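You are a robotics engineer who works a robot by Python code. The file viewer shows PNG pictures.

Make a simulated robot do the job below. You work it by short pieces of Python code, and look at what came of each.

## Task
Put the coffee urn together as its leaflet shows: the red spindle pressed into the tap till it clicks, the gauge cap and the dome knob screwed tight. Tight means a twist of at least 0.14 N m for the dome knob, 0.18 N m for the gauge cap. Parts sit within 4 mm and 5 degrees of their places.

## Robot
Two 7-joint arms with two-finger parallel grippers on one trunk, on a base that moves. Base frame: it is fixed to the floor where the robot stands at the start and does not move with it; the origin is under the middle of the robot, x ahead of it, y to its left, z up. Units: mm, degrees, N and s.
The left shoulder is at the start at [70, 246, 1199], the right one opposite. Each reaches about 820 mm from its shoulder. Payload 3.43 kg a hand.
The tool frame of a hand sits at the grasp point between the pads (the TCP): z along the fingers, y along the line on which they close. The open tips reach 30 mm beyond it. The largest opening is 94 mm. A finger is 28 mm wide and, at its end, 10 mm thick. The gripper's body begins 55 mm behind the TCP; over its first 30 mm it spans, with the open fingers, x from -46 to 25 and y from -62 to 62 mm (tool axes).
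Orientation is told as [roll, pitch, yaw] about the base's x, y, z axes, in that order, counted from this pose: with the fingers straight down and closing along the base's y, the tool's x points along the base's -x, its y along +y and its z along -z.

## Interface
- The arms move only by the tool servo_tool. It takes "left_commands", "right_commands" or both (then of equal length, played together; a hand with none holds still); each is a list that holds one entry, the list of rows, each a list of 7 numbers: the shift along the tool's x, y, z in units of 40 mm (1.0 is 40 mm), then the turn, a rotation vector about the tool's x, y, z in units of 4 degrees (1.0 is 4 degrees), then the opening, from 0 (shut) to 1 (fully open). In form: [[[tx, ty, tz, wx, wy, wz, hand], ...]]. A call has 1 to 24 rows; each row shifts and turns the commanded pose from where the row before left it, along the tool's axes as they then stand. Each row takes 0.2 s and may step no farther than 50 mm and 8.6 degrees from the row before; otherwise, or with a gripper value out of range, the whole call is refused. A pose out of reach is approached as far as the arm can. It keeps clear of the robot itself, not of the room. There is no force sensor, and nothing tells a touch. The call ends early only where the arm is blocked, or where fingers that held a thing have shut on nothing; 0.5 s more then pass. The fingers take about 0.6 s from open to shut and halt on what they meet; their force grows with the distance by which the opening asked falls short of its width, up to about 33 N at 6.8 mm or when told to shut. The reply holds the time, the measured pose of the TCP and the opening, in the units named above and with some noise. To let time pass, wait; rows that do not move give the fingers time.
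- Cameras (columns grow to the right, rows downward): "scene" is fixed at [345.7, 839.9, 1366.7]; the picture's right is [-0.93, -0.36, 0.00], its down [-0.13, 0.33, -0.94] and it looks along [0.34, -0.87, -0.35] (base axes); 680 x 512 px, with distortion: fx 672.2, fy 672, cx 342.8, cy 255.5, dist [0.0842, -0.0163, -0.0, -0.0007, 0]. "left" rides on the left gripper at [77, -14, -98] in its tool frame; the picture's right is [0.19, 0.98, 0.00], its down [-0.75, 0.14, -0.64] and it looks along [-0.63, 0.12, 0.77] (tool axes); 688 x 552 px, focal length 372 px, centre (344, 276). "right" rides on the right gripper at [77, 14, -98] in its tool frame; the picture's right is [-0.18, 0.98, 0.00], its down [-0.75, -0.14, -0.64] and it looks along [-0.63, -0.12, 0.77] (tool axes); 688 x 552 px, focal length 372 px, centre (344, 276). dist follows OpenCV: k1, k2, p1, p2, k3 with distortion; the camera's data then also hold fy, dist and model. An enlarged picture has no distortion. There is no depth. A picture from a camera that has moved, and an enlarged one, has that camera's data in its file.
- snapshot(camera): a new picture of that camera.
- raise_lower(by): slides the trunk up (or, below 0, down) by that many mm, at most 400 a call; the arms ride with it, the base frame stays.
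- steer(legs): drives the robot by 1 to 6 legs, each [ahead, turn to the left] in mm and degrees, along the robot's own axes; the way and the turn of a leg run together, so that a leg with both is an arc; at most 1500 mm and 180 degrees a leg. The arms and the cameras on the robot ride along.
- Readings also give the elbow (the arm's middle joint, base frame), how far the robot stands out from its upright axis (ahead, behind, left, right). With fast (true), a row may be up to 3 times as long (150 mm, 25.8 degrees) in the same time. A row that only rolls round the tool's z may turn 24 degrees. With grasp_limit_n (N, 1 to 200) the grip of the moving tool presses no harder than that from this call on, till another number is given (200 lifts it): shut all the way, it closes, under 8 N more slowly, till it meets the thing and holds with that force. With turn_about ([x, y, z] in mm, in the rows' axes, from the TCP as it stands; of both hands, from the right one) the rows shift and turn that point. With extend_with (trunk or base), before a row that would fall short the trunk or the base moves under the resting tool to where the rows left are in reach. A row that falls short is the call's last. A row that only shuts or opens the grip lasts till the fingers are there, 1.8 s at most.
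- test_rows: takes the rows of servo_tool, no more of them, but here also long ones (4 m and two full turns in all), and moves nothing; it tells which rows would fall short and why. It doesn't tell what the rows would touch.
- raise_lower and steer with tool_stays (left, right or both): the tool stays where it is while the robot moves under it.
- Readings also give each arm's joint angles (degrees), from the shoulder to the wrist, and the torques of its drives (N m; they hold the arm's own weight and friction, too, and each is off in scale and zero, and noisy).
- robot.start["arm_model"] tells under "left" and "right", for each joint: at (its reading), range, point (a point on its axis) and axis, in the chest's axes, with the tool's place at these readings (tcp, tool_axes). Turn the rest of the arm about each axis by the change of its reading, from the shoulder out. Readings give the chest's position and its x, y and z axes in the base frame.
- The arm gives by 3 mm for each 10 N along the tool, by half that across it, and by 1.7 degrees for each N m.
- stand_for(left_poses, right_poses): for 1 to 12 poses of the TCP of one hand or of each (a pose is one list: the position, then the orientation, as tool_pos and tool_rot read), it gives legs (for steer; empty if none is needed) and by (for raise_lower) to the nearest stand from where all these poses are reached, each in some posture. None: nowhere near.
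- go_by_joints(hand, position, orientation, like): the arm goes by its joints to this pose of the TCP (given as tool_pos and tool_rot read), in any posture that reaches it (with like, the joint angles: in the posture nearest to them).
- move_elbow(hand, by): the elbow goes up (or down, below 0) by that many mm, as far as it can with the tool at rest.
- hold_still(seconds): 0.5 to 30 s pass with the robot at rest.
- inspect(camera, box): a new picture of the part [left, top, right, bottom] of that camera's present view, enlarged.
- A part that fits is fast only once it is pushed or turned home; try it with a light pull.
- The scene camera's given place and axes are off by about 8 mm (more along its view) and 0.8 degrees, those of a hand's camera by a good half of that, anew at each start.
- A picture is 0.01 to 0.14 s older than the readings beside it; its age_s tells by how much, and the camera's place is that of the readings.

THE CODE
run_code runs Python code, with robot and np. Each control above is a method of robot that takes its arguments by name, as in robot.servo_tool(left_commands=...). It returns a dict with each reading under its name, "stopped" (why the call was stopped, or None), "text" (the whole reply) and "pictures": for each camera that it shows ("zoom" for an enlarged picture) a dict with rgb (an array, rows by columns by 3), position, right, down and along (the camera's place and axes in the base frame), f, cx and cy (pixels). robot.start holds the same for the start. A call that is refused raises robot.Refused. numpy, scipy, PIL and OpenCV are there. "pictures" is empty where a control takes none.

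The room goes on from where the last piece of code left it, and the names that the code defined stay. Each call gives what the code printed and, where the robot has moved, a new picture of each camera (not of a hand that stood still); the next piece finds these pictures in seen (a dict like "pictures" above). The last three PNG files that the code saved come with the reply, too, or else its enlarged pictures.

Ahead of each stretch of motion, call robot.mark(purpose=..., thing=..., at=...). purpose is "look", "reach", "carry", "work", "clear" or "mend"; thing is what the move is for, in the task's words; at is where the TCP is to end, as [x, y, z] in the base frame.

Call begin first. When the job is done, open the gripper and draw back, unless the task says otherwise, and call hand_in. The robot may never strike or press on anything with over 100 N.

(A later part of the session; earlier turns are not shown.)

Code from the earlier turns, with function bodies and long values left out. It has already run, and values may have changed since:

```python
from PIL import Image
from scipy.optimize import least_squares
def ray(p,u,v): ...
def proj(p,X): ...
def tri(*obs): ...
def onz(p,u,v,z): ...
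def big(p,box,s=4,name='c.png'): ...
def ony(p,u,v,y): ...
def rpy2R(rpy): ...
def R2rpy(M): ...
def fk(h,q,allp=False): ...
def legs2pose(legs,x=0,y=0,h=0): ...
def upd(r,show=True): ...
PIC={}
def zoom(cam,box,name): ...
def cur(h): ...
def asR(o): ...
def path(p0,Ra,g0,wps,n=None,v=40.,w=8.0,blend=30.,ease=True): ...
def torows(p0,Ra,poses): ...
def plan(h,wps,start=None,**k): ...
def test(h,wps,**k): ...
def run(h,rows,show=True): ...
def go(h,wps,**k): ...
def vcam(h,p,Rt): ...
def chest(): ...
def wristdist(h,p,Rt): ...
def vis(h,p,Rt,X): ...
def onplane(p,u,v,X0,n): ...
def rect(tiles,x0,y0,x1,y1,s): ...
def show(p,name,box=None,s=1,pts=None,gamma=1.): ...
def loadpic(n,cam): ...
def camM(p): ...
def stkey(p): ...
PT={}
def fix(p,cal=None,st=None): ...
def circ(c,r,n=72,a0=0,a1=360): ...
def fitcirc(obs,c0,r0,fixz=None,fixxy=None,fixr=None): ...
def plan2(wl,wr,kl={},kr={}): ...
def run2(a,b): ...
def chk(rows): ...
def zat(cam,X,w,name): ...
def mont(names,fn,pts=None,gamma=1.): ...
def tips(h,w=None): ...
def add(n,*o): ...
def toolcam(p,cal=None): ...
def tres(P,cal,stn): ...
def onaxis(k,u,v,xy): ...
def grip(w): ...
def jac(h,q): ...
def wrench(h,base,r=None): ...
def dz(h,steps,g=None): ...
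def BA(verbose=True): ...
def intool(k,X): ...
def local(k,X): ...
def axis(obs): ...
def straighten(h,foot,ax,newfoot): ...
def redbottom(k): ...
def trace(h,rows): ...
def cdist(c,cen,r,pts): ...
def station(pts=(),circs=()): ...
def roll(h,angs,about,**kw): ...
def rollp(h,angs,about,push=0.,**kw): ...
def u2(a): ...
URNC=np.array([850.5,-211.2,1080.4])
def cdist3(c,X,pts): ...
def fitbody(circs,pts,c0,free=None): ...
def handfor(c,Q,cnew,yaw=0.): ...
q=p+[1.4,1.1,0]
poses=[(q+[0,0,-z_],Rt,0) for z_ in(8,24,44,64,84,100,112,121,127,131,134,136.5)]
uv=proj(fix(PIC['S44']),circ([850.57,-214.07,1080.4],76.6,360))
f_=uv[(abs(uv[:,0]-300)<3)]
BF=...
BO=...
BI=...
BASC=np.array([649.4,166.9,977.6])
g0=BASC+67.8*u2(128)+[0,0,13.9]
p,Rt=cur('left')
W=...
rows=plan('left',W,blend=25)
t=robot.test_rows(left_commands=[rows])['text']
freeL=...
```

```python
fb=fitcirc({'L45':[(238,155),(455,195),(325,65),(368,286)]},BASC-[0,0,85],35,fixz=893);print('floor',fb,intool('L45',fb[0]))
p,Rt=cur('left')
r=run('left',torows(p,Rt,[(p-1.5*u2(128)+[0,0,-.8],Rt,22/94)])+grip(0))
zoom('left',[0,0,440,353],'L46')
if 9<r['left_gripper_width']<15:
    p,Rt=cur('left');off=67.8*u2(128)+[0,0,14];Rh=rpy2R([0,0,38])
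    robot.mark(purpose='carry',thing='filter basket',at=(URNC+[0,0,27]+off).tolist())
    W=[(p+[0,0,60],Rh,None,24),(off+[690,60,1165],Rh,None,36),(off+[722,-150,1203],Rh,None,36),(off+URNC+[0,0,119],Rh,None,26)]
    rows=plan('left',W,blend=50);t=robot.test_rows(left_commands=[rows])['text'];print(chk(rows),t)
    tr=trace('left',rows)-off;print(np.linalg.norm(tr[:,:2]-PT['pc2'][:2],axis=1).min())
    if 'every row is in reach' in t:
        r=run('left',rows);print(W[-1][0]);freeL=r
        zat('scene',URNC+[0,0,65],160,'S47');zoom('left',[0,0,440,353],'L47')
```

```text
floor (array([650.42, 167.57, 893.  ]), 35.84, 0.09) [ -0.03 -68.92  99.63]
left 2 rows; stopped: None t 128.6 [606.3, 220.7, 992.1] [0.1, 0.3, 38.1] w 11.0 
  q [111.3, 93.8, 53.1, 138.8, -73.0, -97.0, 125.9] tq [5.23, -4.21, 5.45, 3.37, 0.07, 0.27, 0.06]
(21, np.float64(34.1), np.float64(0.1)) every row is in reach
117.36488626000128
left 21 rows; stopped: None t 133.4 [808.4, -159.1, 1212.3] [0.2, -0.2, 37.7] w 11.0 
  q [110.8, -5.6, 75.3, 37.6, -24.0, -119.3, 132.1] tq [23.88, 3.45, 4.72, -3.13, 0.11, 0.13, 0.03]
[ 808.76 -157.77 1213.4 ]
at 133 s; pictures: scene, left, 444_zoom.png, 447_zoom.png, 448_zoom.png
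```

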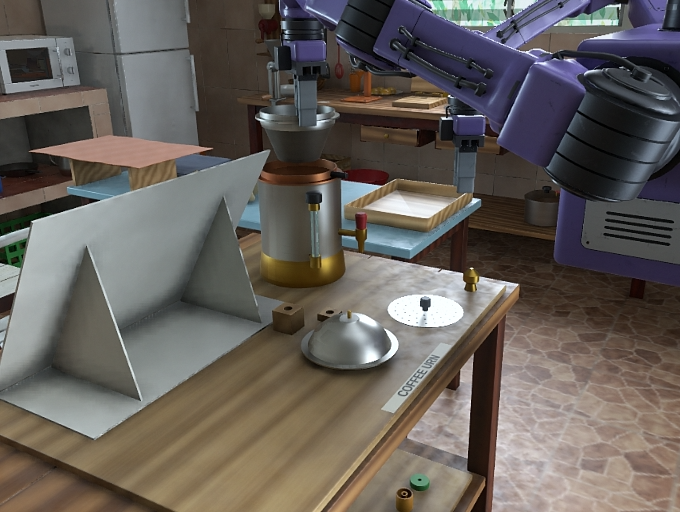

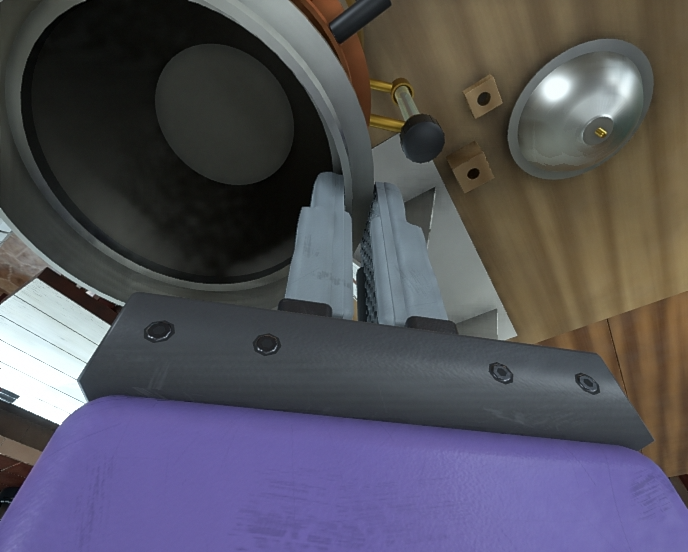

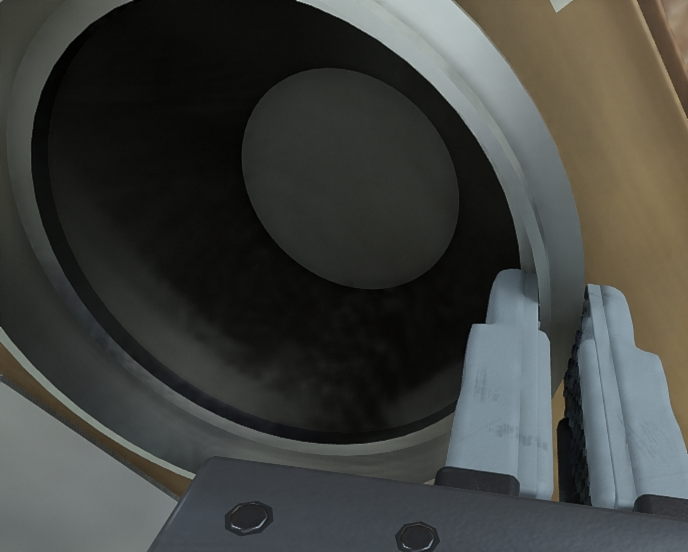

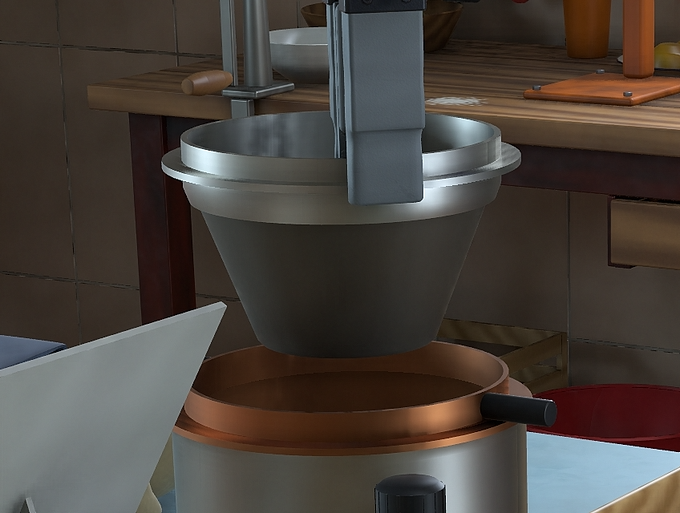

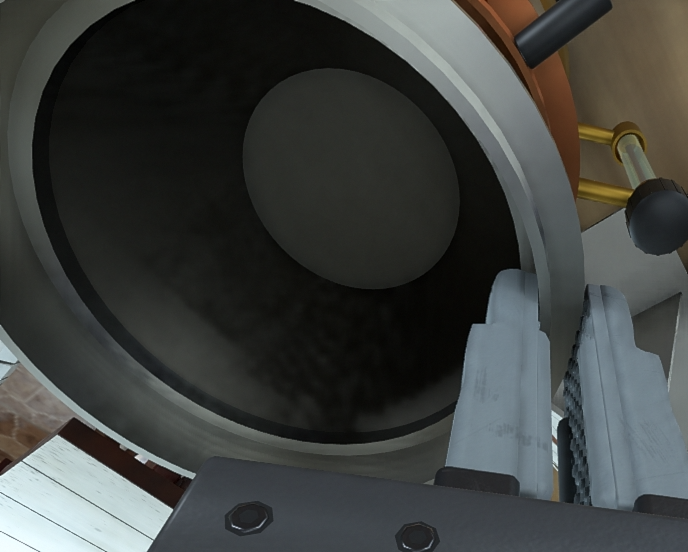

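```python
def relfit(A,B,ca,cb):
    "two upright bodies, each a list of (picture, radius, dz, points); the hand camera may shift"
    def f(x):
        r=[]
        for body,c in((A,x[:3]),(B,x[3:6])):
            for k,rad,z,ps in body:
                cam=fix(PIC[k],None,np.r_[x[6:9],0,0,0]) if PIC[k]['cam']!='scene' else fix(PIC[k]);r+=cdist3(cam,circ(c+[0,0,z],rad,720),ps)
        return np.r_[r,x[6:9]/1.5]
    s=least_squares(f,np.r_[ca,cb,0,0,0].astype(float),loss='soft_l1');print(s.x,np.round(s.fun,0));return s.x[:3],s.x[3:6]
pc,bc=relfit([('S47',69,0,[(509,373),(330,415),(250,409),(440,405),(470,349),(220,355)]),('S47',78.9,-10.3,[(330,449),(250,444),(450,436)]),('L47',78.9,-10.3,[(580,140),(560,65),(580,170)])],
 [('S47',73.9,-9.1,[(161,160),(522,153)]),('S47',65.5,0,[(180,139),(501,132),(280,158),(280,113)]),('L47',35.84,-84.6,[(243,160),(460,200),(330,68),(372,289)]),('L47',58.3,-20.4,[(32,160),(330,444),(510,205)]),('L47',73.9,-9.1,[(583,260),(555,135),(500,47)])],URNC+[0,0,15],URNC+[0,0,118])
print(pc-bc)
```

```text
[ 849.95 -209.63 1095.73  847.92 -210.43 1197.12    3.59   -1.09    0.05] [-1.  1.  2.  0.  1. -0. -2. -1. -0. -1.  1. -0. -1. -1. -1. -1.  1.  1. -1.  1.  1. -1.  0.  0.  0.  4. -2. -3.  2. -1.  0.]
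[   2.03    0.8  -101.39]
at 133 s; pictures: none, as the robot has not moved
```

```python
p,Rt=cur('left');q=p+[1.2,0.9,0]
poses=[(q+[0,0,-z_],Rt,0) for z_ in(8,26,46,62,73,81,86,89.3)]
r=run('left',torows(p,Rt,poses));print(poses[-1][0],wrench('left',freeL))
zat('scene',URNC+[0,0,10],130,'S48');zoom('left',[0,0,440,353],'L48');
```

```text
left 8 rows; stopped: None t 135.4 [810.5, -158.4, 1123.8] [0.0, 0.1, 37.8] w 11.0 
  q [104.2, -1.5, 72.6, 47.1, -34.2, -105.4, 128.8] tq [21.87, 1.21, 4.96, -3.14, 0.1, -0.15, 0.07]
[ 809.6 -158.2 1123. ] [-1.14 -0.36 -1.03  0.27 -0.04  0.02]
at 135 s; pictures: scene, left, 451_zoom.png, 452_zoom.png
```

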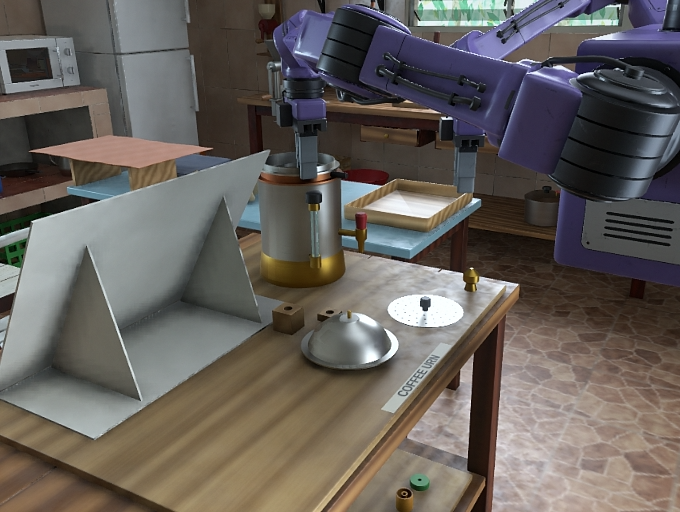

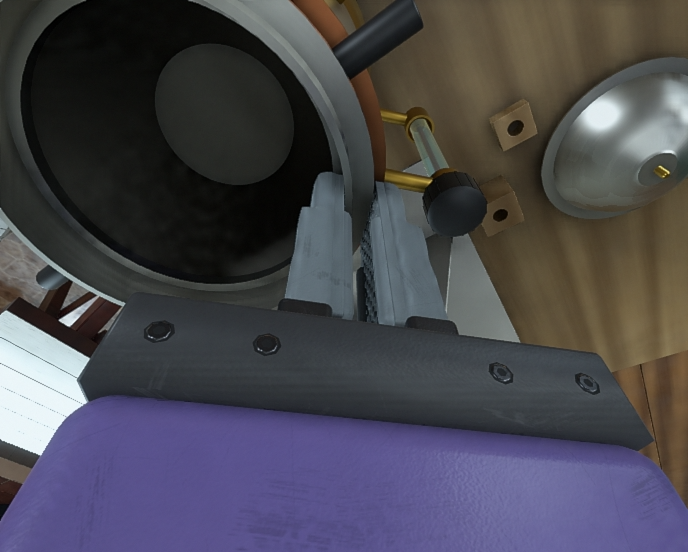

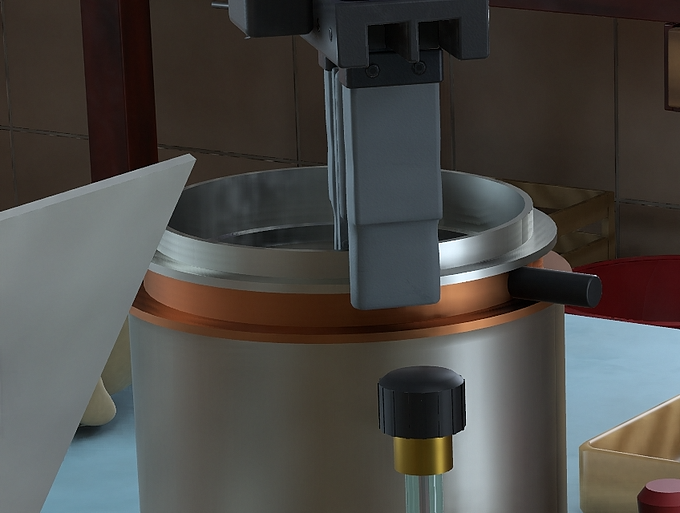

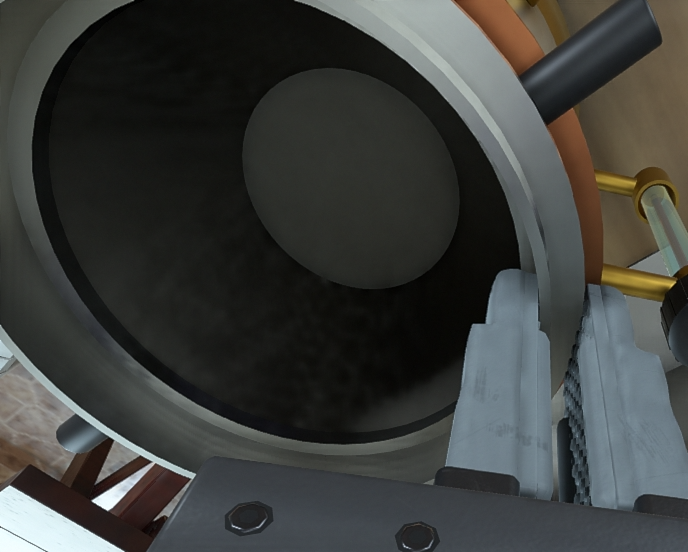

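```python
robot.mark(purpose='clear',thing='filter basket',at=[745,225,1316])
r=run('left',dz('left',[0.8])+grip(24));p,Rt=cur('left')
rows=plan('left',[(p+[0,0,45],[0,0,38],24,20),([745,-60,1240],[0,0,25],40),([745,225,1316],[0,0,-12],60)],blend=40);t=robot.test_rows(left_commands=[rows])['text'];print(chk(rows),t)
if 'every row is in reach' in t:
    r=run('left',rows)
    robot.mark(purpose='reach',thing='spreader plate',at=[585.4,-121,932])
    r=upd(robot.steer(legs=[[0,16]]));print(r['robot x, y, heading'],wristdist('right',URNC+[0,0,145],[0,0,0]))
    zat('scene',URNC+[0,0,10],130,'S49');zat('right',PT['SK'],200,'R49')
```

```text
left 2 rows; stopped: None t 136.3 [811.6, -158.4, 1120.9] [0.0, 0.2, 37.8] w 23.8 
  q [104.0, -1.5, 72.5, 47.1, -34.3, -105.2, 128.7] tq [23.76, 0.76, 5.69, -1.73, 0.14, 0.13, 0.08]
(15, np.float64(38.2), np.float64(4.8)) every row is in reach
left 15 rows; stopped: None t 139.7 [742.5, 224.3, 1316.6] [0.2, -0.3, -11.9] w 59.8 
  q [137.6, 61.9, 71.2, 93.1, -7.4, -147.0, 91.4] tq [13.67, -7.98, 7.08, -1.47, 0.17, -0.11, 0.09]
stopped: None t 141.4
left [655.9, 357.3, 1316.5] [0.2, -0.2, 3.9] w 59.8 q [137.7, 61.8, 71.0, 93.1, -7.3, -147.0, 91.5] tq [13.58, -9.48, 7.14, -2.28, 0.13, 0.07, 0.14]
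right [630.8, -193.1, 1086.8] [0.3, -0.1, 35.3] w 36.1 q [143.2, 47.6, 37.2, 127.7, -45.4, -76.3, 48.6] tq [11.89, -2.96, 6.11, -2.8, 0.02, -0.07, 0.08]
[221.6, -22.8, 4.1] 568.8705431222652
at 141 s; pictures: scene, right, left, 458_zoom.png, 460_zoom.png
```

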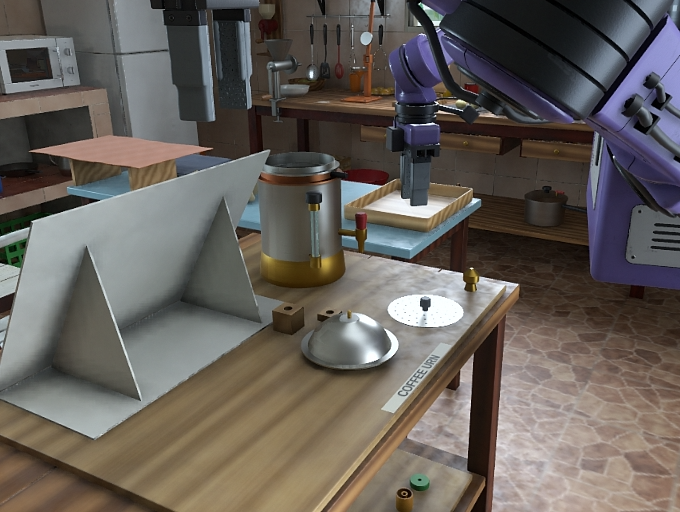

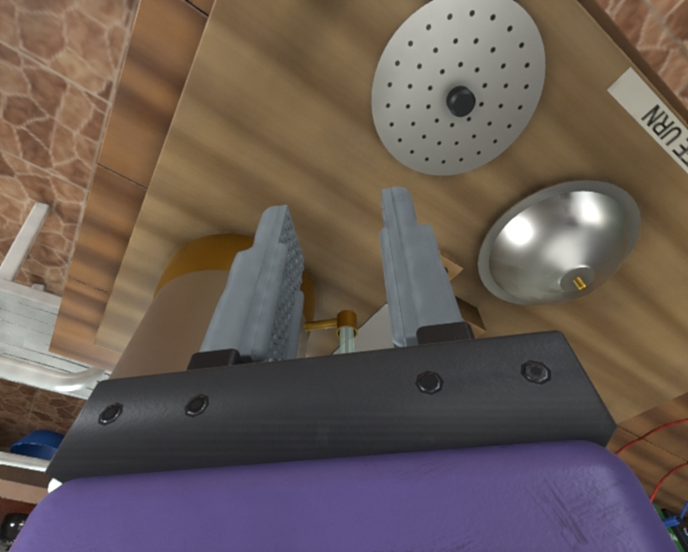

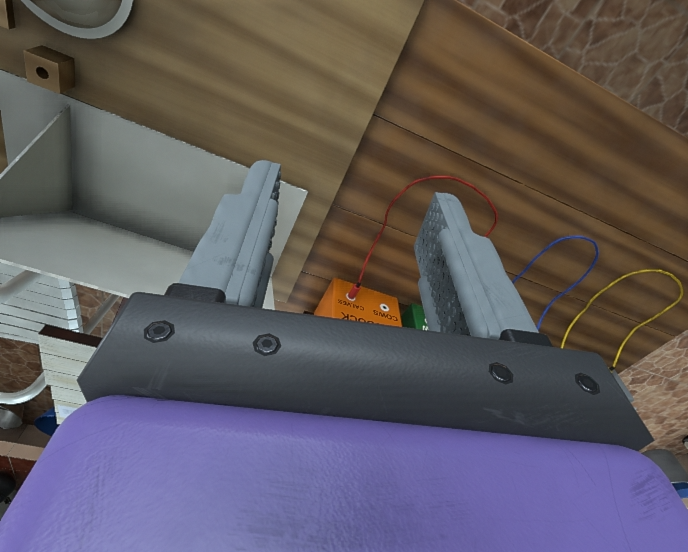

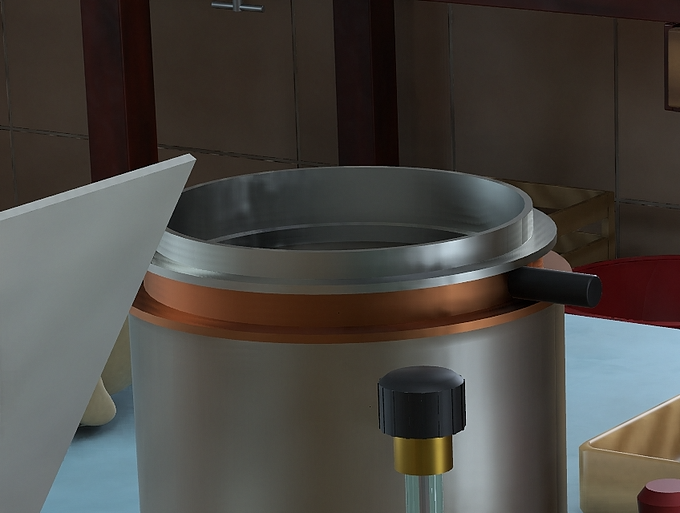

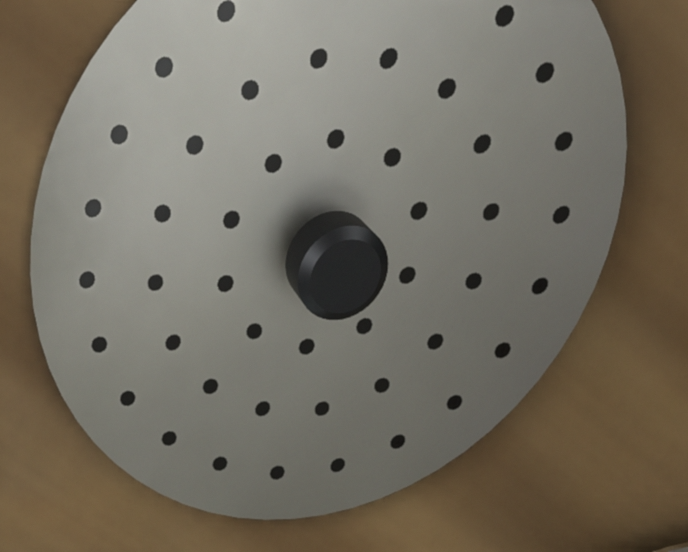

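```python
X=onz(fix(PIC['R49']),343.5,278,PT['SK'][2]);print(X,PT['SK'],local('R49',X))
sd=fitcirc({'R49':[(30,250),(627,140),(270,520),(100,450),(520,395),(80,85)]},[585,-121,892.8],62,fixz=892.8);print(sd)
bk=fitcirc({'S49':[(533,203),(350,166),(330,253),(220,245),(460,241),(220,178),(480,177)]},URNC+[0,0,27],65.5,fixr=65.5,fixz=1107.8);print(bk)
g=np.r_[(local('R49',X)[:2]+PT['SK'][:2])/2,929.5]
r=go('right',[(g+[0,0,50],[0,0,22],34,30),(g,[0,0,20],32,16)],blend=25);print(g)
zat('right',PT['SK'],200,'R50');zat('scene',PT['SK'],114,'S50');
```

```text
[ 585.53 -121.59  914.84] [ 585.37 -120.99  914.84] [ 587.63 -120.66  914.63]
(array([ 585.44, -121.16,  892.8 ]), 62.04, 2.19)
(array([ 850.62, -212.74, 1107.8 ]), 65.5, 0.92)
right 9 rows; stopped: None t 143.7 [584.4, -121.8, 930.6] [-0.2, 0.3, 20.2] w 33.0 
  q [120.3, 21.9, 34.8, 125.5, -74.4, -47.4, 83.7] tq [13.68, 0.35, 4.84, -0.35, -0.09, 0.05, 0.12]
[ 586.5  -120.83  929.5 ]
at 144 s; pictures: scene, right, 464_zoom.png, 465_zoom.png
```

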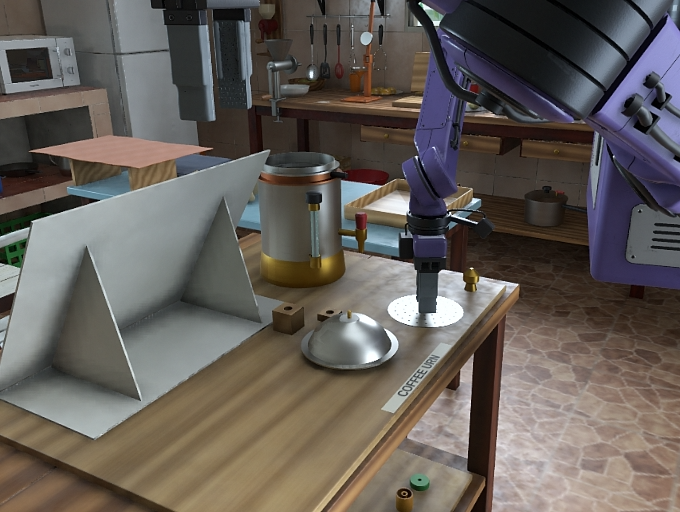

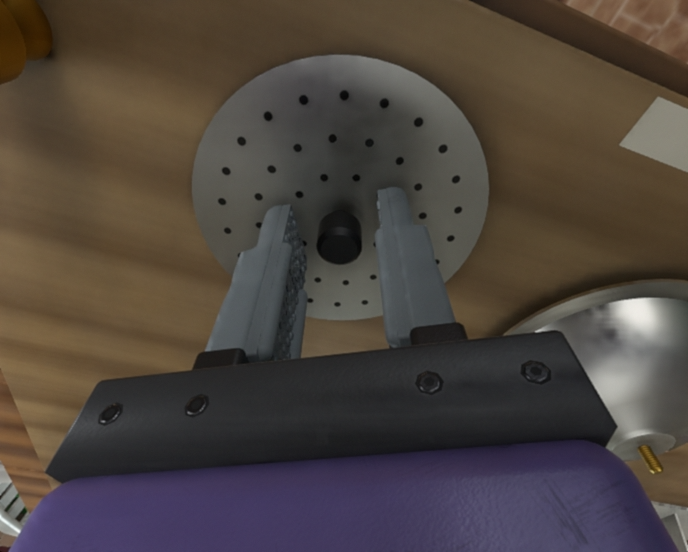

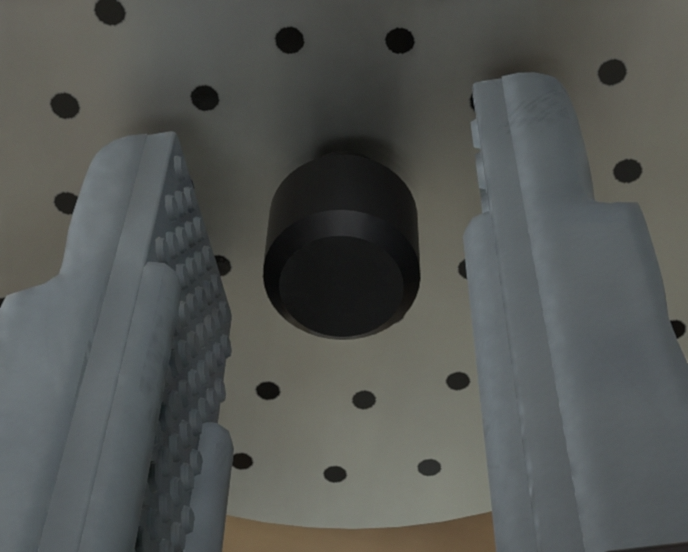

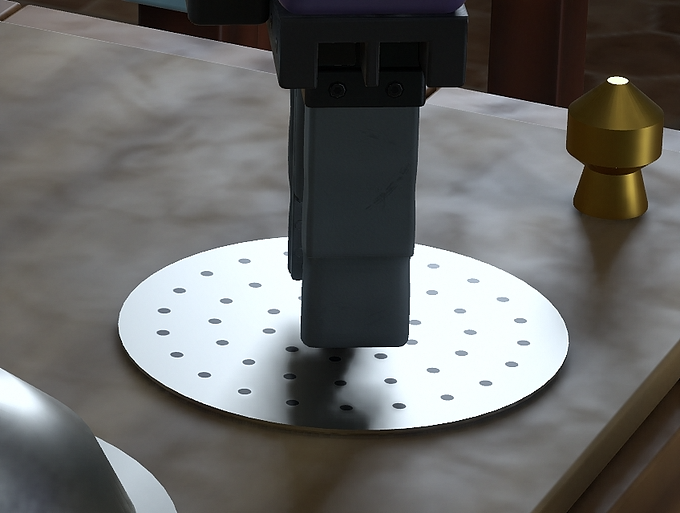

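```python
r=run('right',grip(0));p,Rt=cur('right');Rh=rpy2R([0,0,20])
BK=np.array([850.2,-211.5,1107.8]);off=np.r_[-2.2*u2(20)[:2],40]
robot.mark(purpose='carry',thing='spreader plate',at=(BK+off+[0,0,-20]).tolist())
if 14<r['right_gripper_width']<19:
    r=go('right',[(p+[0,0,30],Rh,None,22),([625,-138,1172],Rh,None,40),(BK+off+[0,0,34],Rh,None,36),(BK+off+[0,0,10],Rh,None,14)],blend=45);freeR=r;print(BK+off)
    zat('scene',URNC+[0,0,30],114,'S51');zoom('right',[160,20,520,309],'R51')
```

```text
right 1 rows; stopped: None t 144.3 [584.2, -121.7, 930.8] [-0.1, -0.2, 20.2] w 16.5 
  q [120.5, 21.9, 34.7, 125.8, -75.3, -47.0, 84.4] tq [12.5, 0.73, 4.7, -0.84, 0.08, -0.12, 0.04]
right 17 rows; stopped: None t 148.1 [849.3, -212.6, 1155.1] [0.0, 0.3, 19.7] w 16.6 
  q [123.5, 25.9, 46.1, 67.0, -22.3, -95.8, 38.6] tq [19.49, -0.58, 5.77, -4.5, -0.07, 0.01, 0.05]
[ 848.13 -212.25 1147.8 ]
at 148 s; pictures: scene, right, 469_zoom.png, 470_zoom.png
```

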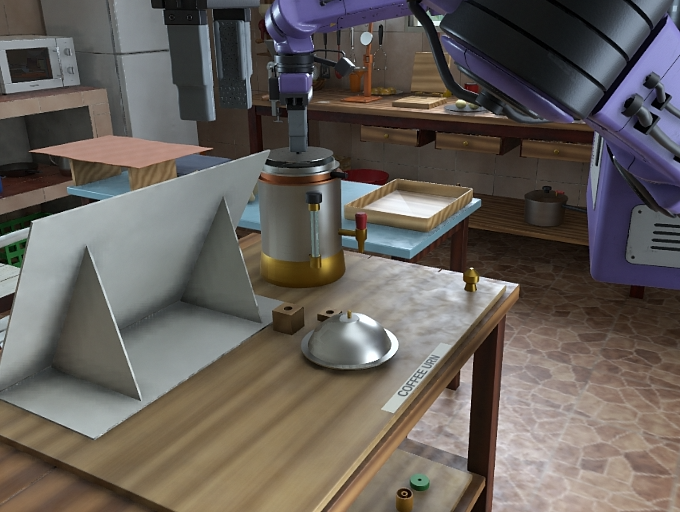

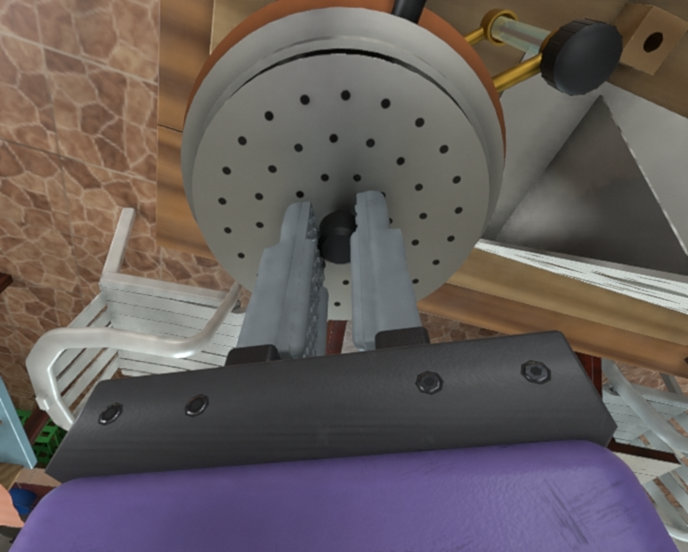

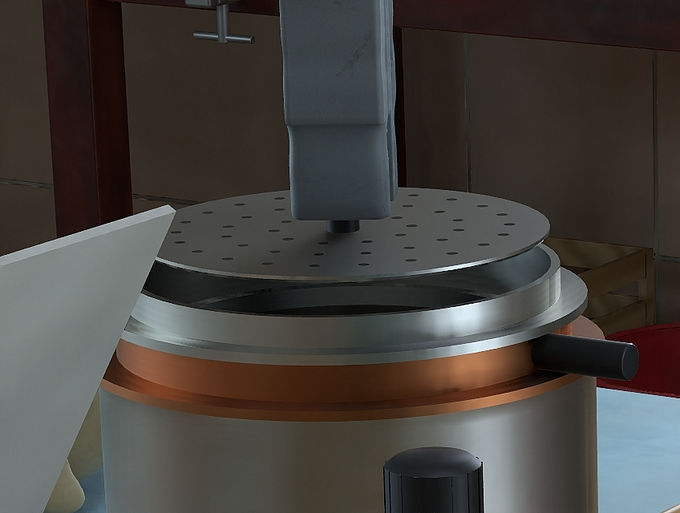

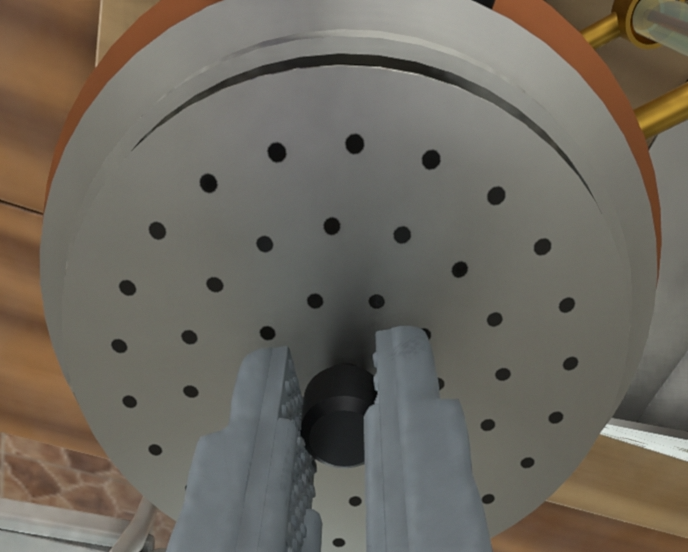

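```python
bc,sc=relfit([('S51',65.5,0,[(561,265),(340,319),(200,312),(480,303)]),('S51',73.9,-9.1,[(587,292),(340,360)]),('R51',73.9,-9.1,[(40,265),(657,275),(150,45),(560,48)]),('R51',62.8,0,[(347,53),(200,94),(520,108)])],
 [('S51',61.8,0,[(550,222),(340,277),(440,189),(220,199),(200,269),(480,261)]),('R51',61.8,0,[(347,65),(200,100),(520,115),(560,488),(140,495),(62,315),(629.5,315)])],BK,BK+[0,0,10]);print(bc-sc)
show(PIC['R51'],'a.png',gamma=1.0);a=PIC['R51']['rgb'].astype(float).mean(2);Image.fromarray(np.clip((a-70)*3,0,255).astype(np.uint8)).resize((1376,1104),Image.LANCZOS).save('a.png')
```

```text
[ 850.35 -211.3  1107.66  849.55 -212.24 1119.14   -0.18   -1.84   -1.46] [-1.  1. -0.  2.  1. -2. -1.  4.  2. -2. -0.  0. -0. -1. -0. -0.  0. -1.  1.  0.  0. -4.  0. -2.  0.  1. -0. -1. -1.]
[  0.8    0.94 -11.48]
at 148 s; pictures: a.png
```

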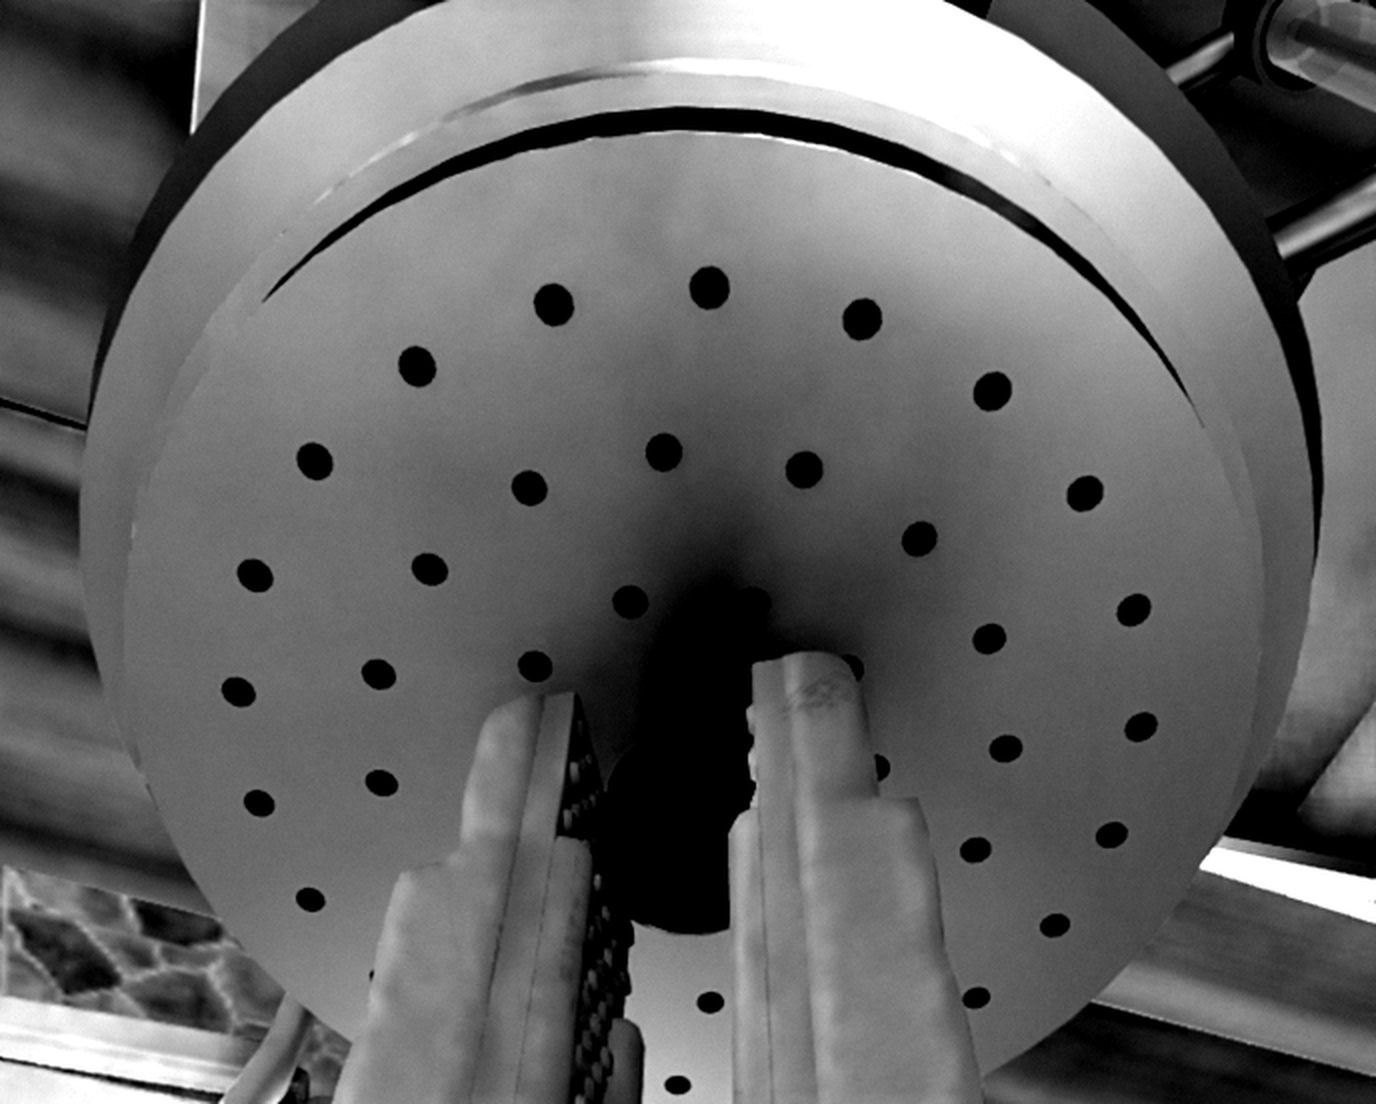

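```python
p,Rt=cur('right');q=p+[0.8,0.9,0]
poses=[(q+[0,0,-z_],Rt,0) for z_ in(3,7,10,13)]
r=run('right',torows(p,Rt,poses));print(poses[-1][0],wrench('right',freeR))
zat('scene',URNC+[0,0,30],114,'S52');zoom('right',[160,20,520,309],'R52');
```

```text
right 4 rows; stopped: None t 149.4 [850.3, -211.8, 1143.3] [-0.1, 0.3, 19.7] w 16.6 
  q [122.7, 26.0, 45.6, 67.7, -23.5, -93.8, 38.1] tq [20.09, -0.82, 5.75, -4.66, -0.05, 0.0, 0.13]
[ 850.1 -211.7 1142.1] [-0.3  -0.06  0.76 -0.03  0.   -0.08]
at 149 s; pictures: scene, right, 473_zoom.png, 474_zoom.png
```

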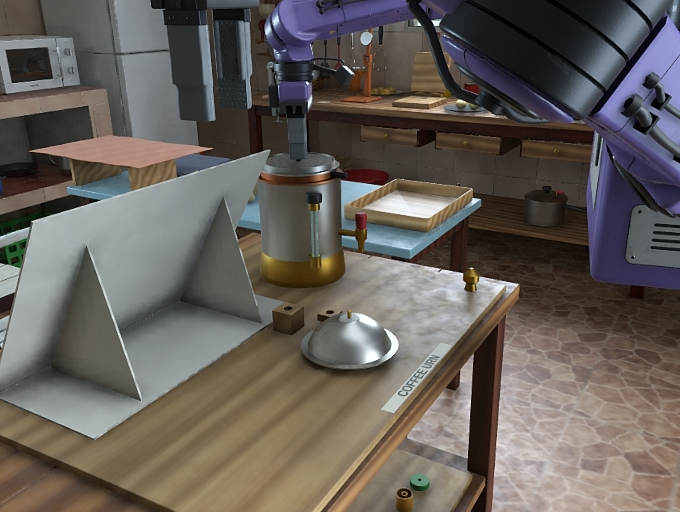

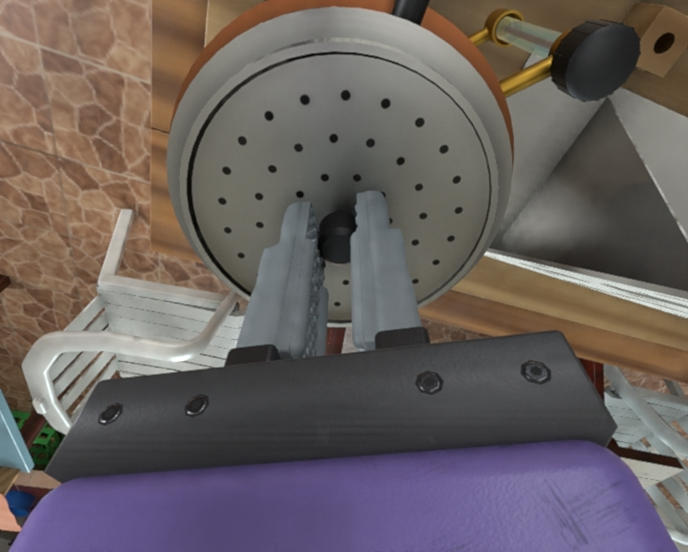

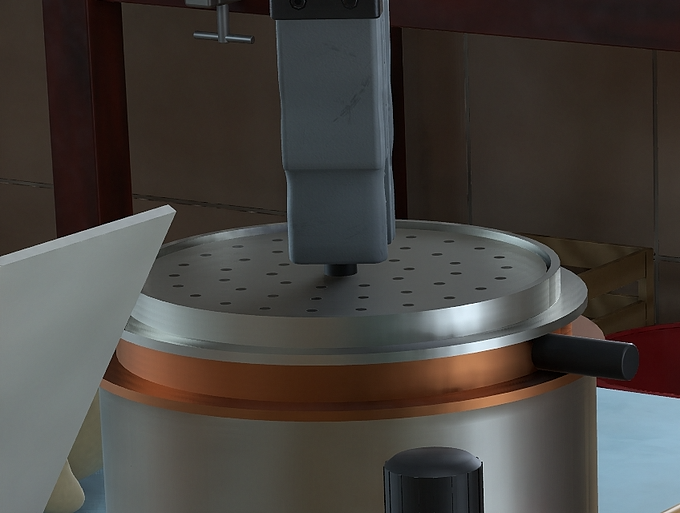

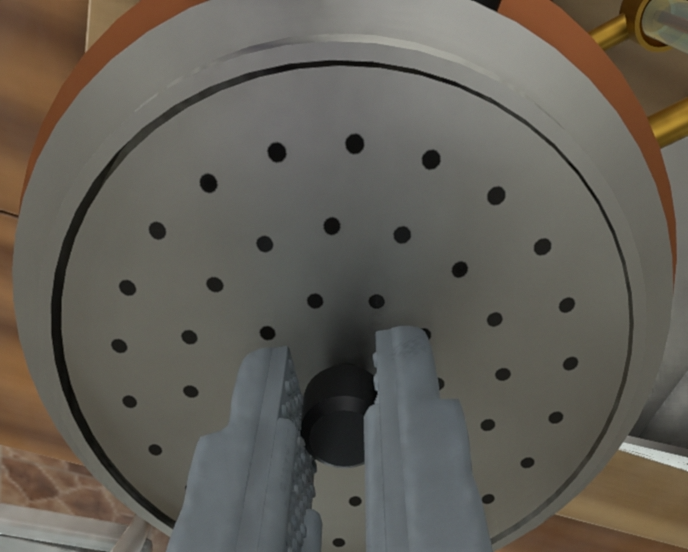

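```python
p,Rt=cur('right');q=p+[0.1,-0.2,0]
poses=[(q+[0,0,-z_],Rt,0) for z_ in(5,11,15,17.5)]
r=run('right',torows(p,Rt,poses));print(poses[-1][0],wrench('right',freeR));zoom('right',[160,20,520,309],'R53')
robot.mark(purpose='clear',thing='spreader plate',at=r['right_tool_pos'])
r=run('right',grip(30))
zat('scene',URNC+[0,0,30],114,'S54');zoom('right',[160,20,520,309],'R54');
```

```text
right 4 rows; stopped: None t 150.4 [852.6, -212.8, 1127.0] [0.0, 0.2, 19.7] w 16.6 
  q [120.7, 26.8, 46.6, 68.4, -26.1, -92.1, 38.2] tq [17.85, -0.99, 5.2, -3.81, 0.12, -0.1, 0.01]
[ 850.4 -212.  1125.8] [-1.05  0.2  -2.32  0.02  0.06  0.04]
right 1 rows; stopped: None t 150.9 [850.6, -213.4, 1126.6] [0.0, 0.2, 19.7] w 29.8 
  q [120.6, 26.8, 46.6, 68.5, -26.1, -91.9, 38.1] tq [19.88, -1.53, 5.91, -4.21, -0.02, -0.04, 0.09]
at 151 s; pictures: scene, right, 477_zoom.png, 479_zoom.png, 480_zoom.png
```

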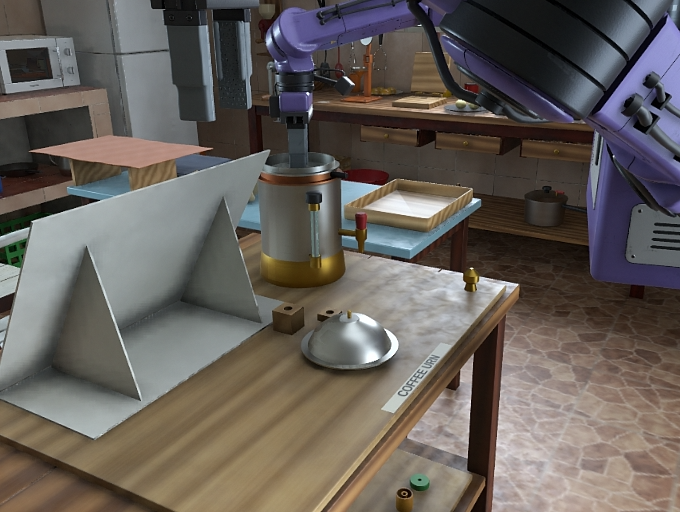

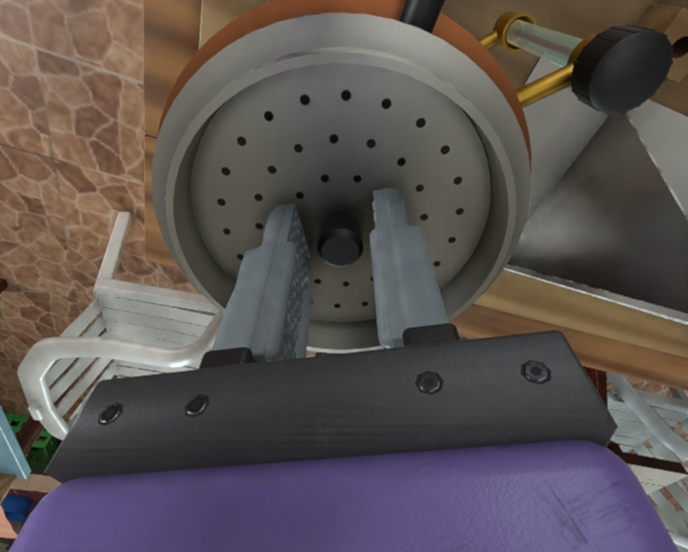

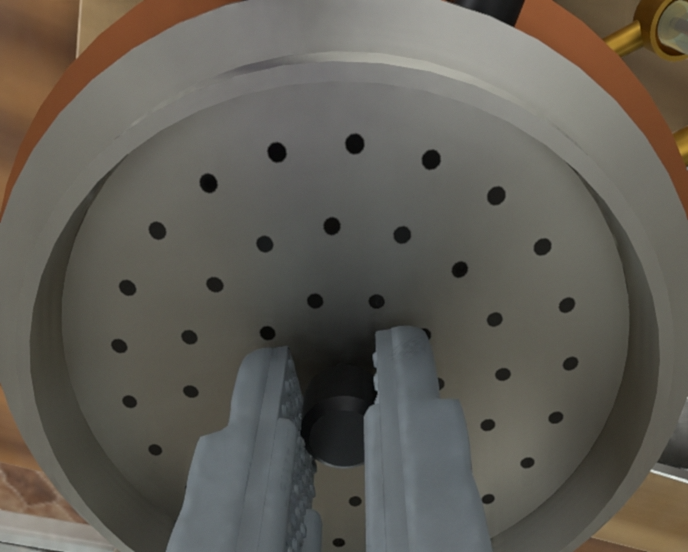

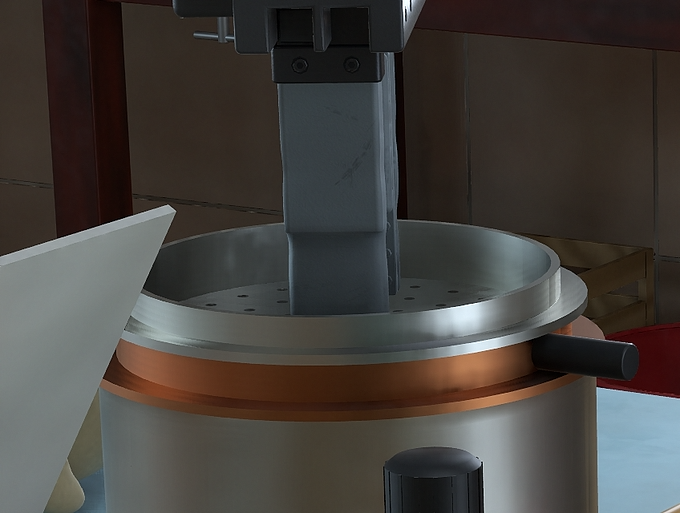

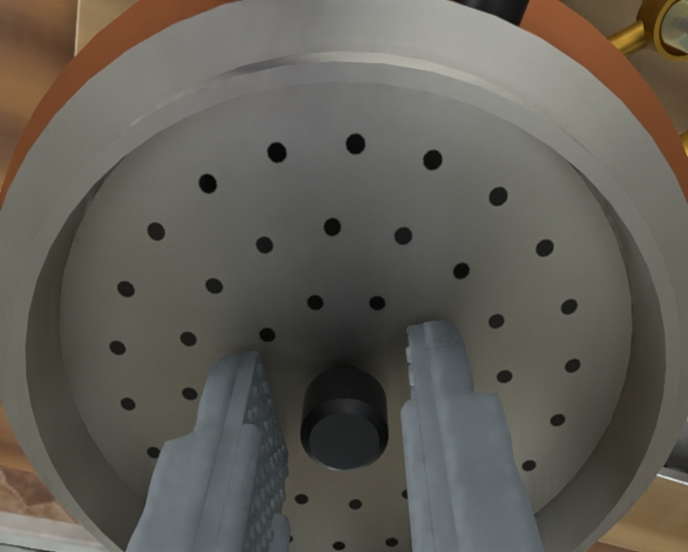

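```python
p,Rt=cur('right');STp=PT['ST2'].copy();Rh=rpy2R([0,0,40])
robot.mark(purpose='reach',thing='dome lid',at=[STp[0],STp[1],975])
rows=plan('right',[(p+[0,0,42],Rt,30,20),([690,-100,1160],[0,0,30],26),([STp[0],STp[1],1070],Rh,24),([STp[0],STp[1],998],Rh,24,24)],blend=25);t=robot.test_rows(right_commands=[rows])['text'];print(chk(rows),t)
if 'every row is in reach' in t:
    r=run('right',rows)
    zat('scene',STp+[0,0,-20],120,'S55');zat('right',STp,170,'R55');zat('scene',URNC+[0,0,30],114,'S55u')
```

```text
(16, np.float64(38.9), np.float64(2.3)) every row is in reach
right 16 rows; stopped: None t 154.7 [656.7, 43.8, 996.4] [-0.2, 0.0, 39.9] w 23.7 
  q [116.0, 0.8, 52.0, 93.8, -43.4, -64.3, 55.9] tq [15.37, 2.56, 5.81, -3.44, -0.06, -0.02, 0.03]
at 155 s; pictures: scene, right, 484_zoom.png, 486_zoom.png, 487_zoom.png
```

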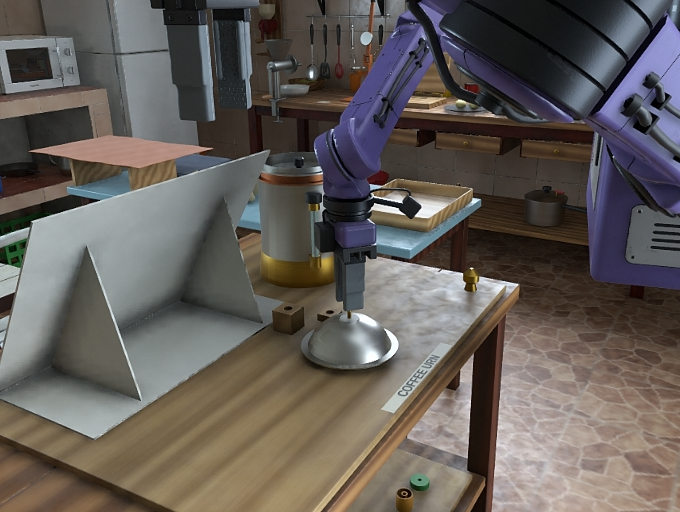

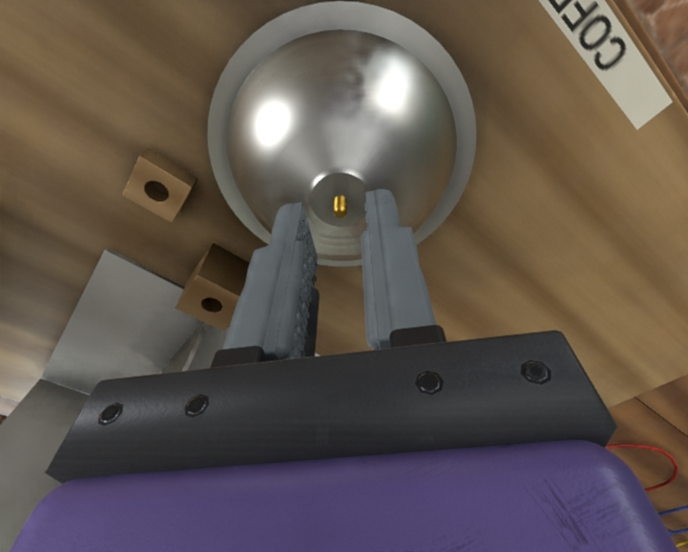

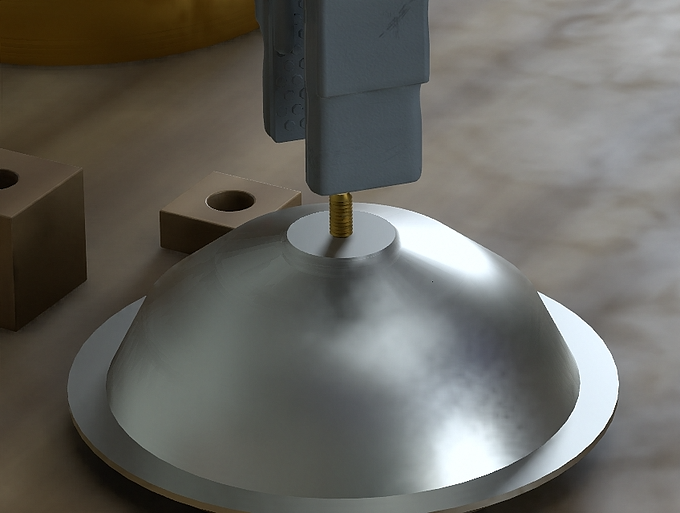

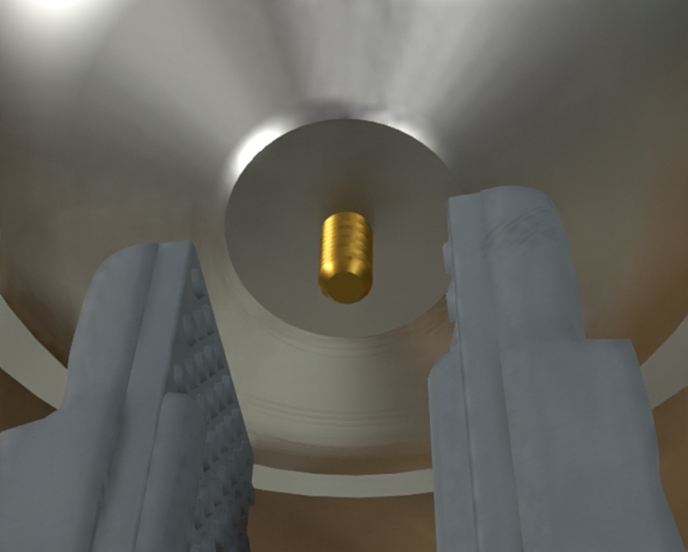

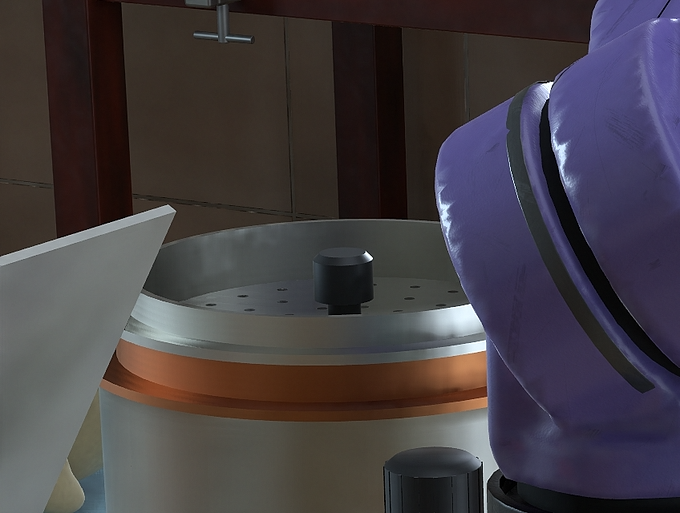

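```python
PIC['R55f']=dict(seen['right'],cam='right')
fl=fitcirc({'R55':[(225,225),(343,119),(343,337),(260,150),(425,147),(260,305),(425,308)],'S55':[(287,234),(396,232),(342,258)]},STp-[0,0,12],14);print(fl,intool('R55',fl[0]),local('R55',fl[0]))
br=fitcirc({'R55f':[(207,132),(476,132),(342,1),(340,266)],'S55':[(67,385),(619,378),(150,486),(550,475)]},STp-[0,0,54],72);print(br)
print(proj(fix(PIC['S55']),tips('right')))
q=local('R55',fl[0]);p,Rt=cur('right')
r=go('right',[([q[0],q[1],q[2]+31.6],Rh,18)],v=10);freeR=r
r=run('right',grip(0));print(wrench('right',freeR))
zat('scene',STp+[0,0,-20],120,'S56');zat('right',STp,170,'R56');
```

```text
(array([658.08,  43.71, 944.35]), 13.83, 1.74) [-0.71 -0.19 53.31] [657.49  43.97 943.09]
(array([657.73,  43.65, 900.95]), 72.19, 1.09)
[[276.95 143.44]
 [264.93 127.94]
 [306.32 181.33]
 [319.1  197.81]
 [379.41 127.49]
 [366.59 112.26]
 [410.75 164.71]
 [424.38 180.9 ]]
right 4 rows; stopped: None t 156.0 [657.1, 43.7, 975.9] [0.4, -0.2, 40.4] w 18.1 
  q [113.7, -0.2, 50.5, 92.8, -45.3, -61.8, 54.8] tq [16.27, 2.49, 5.86, -3.06, -0.01, -0.03, 0.08]
right 1 rows; stopped: None t 156.6 [657.3, 43.9, 975.6] [0.3, -0.2, 40.4] w 5.1 
  q [113.7, -0.3, 50.5, 92.7, -45.3, -61.8, 54.8] tq [15.47, 2.43, 5.89, -3.47, 0.0, 0.0, 0.0]
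[ 0.86  0.79 -0.89 -0.03  0.14  0.07]
at 157 s; pictures: scene, right, 491_zoom.png, 493_zoom.png
```

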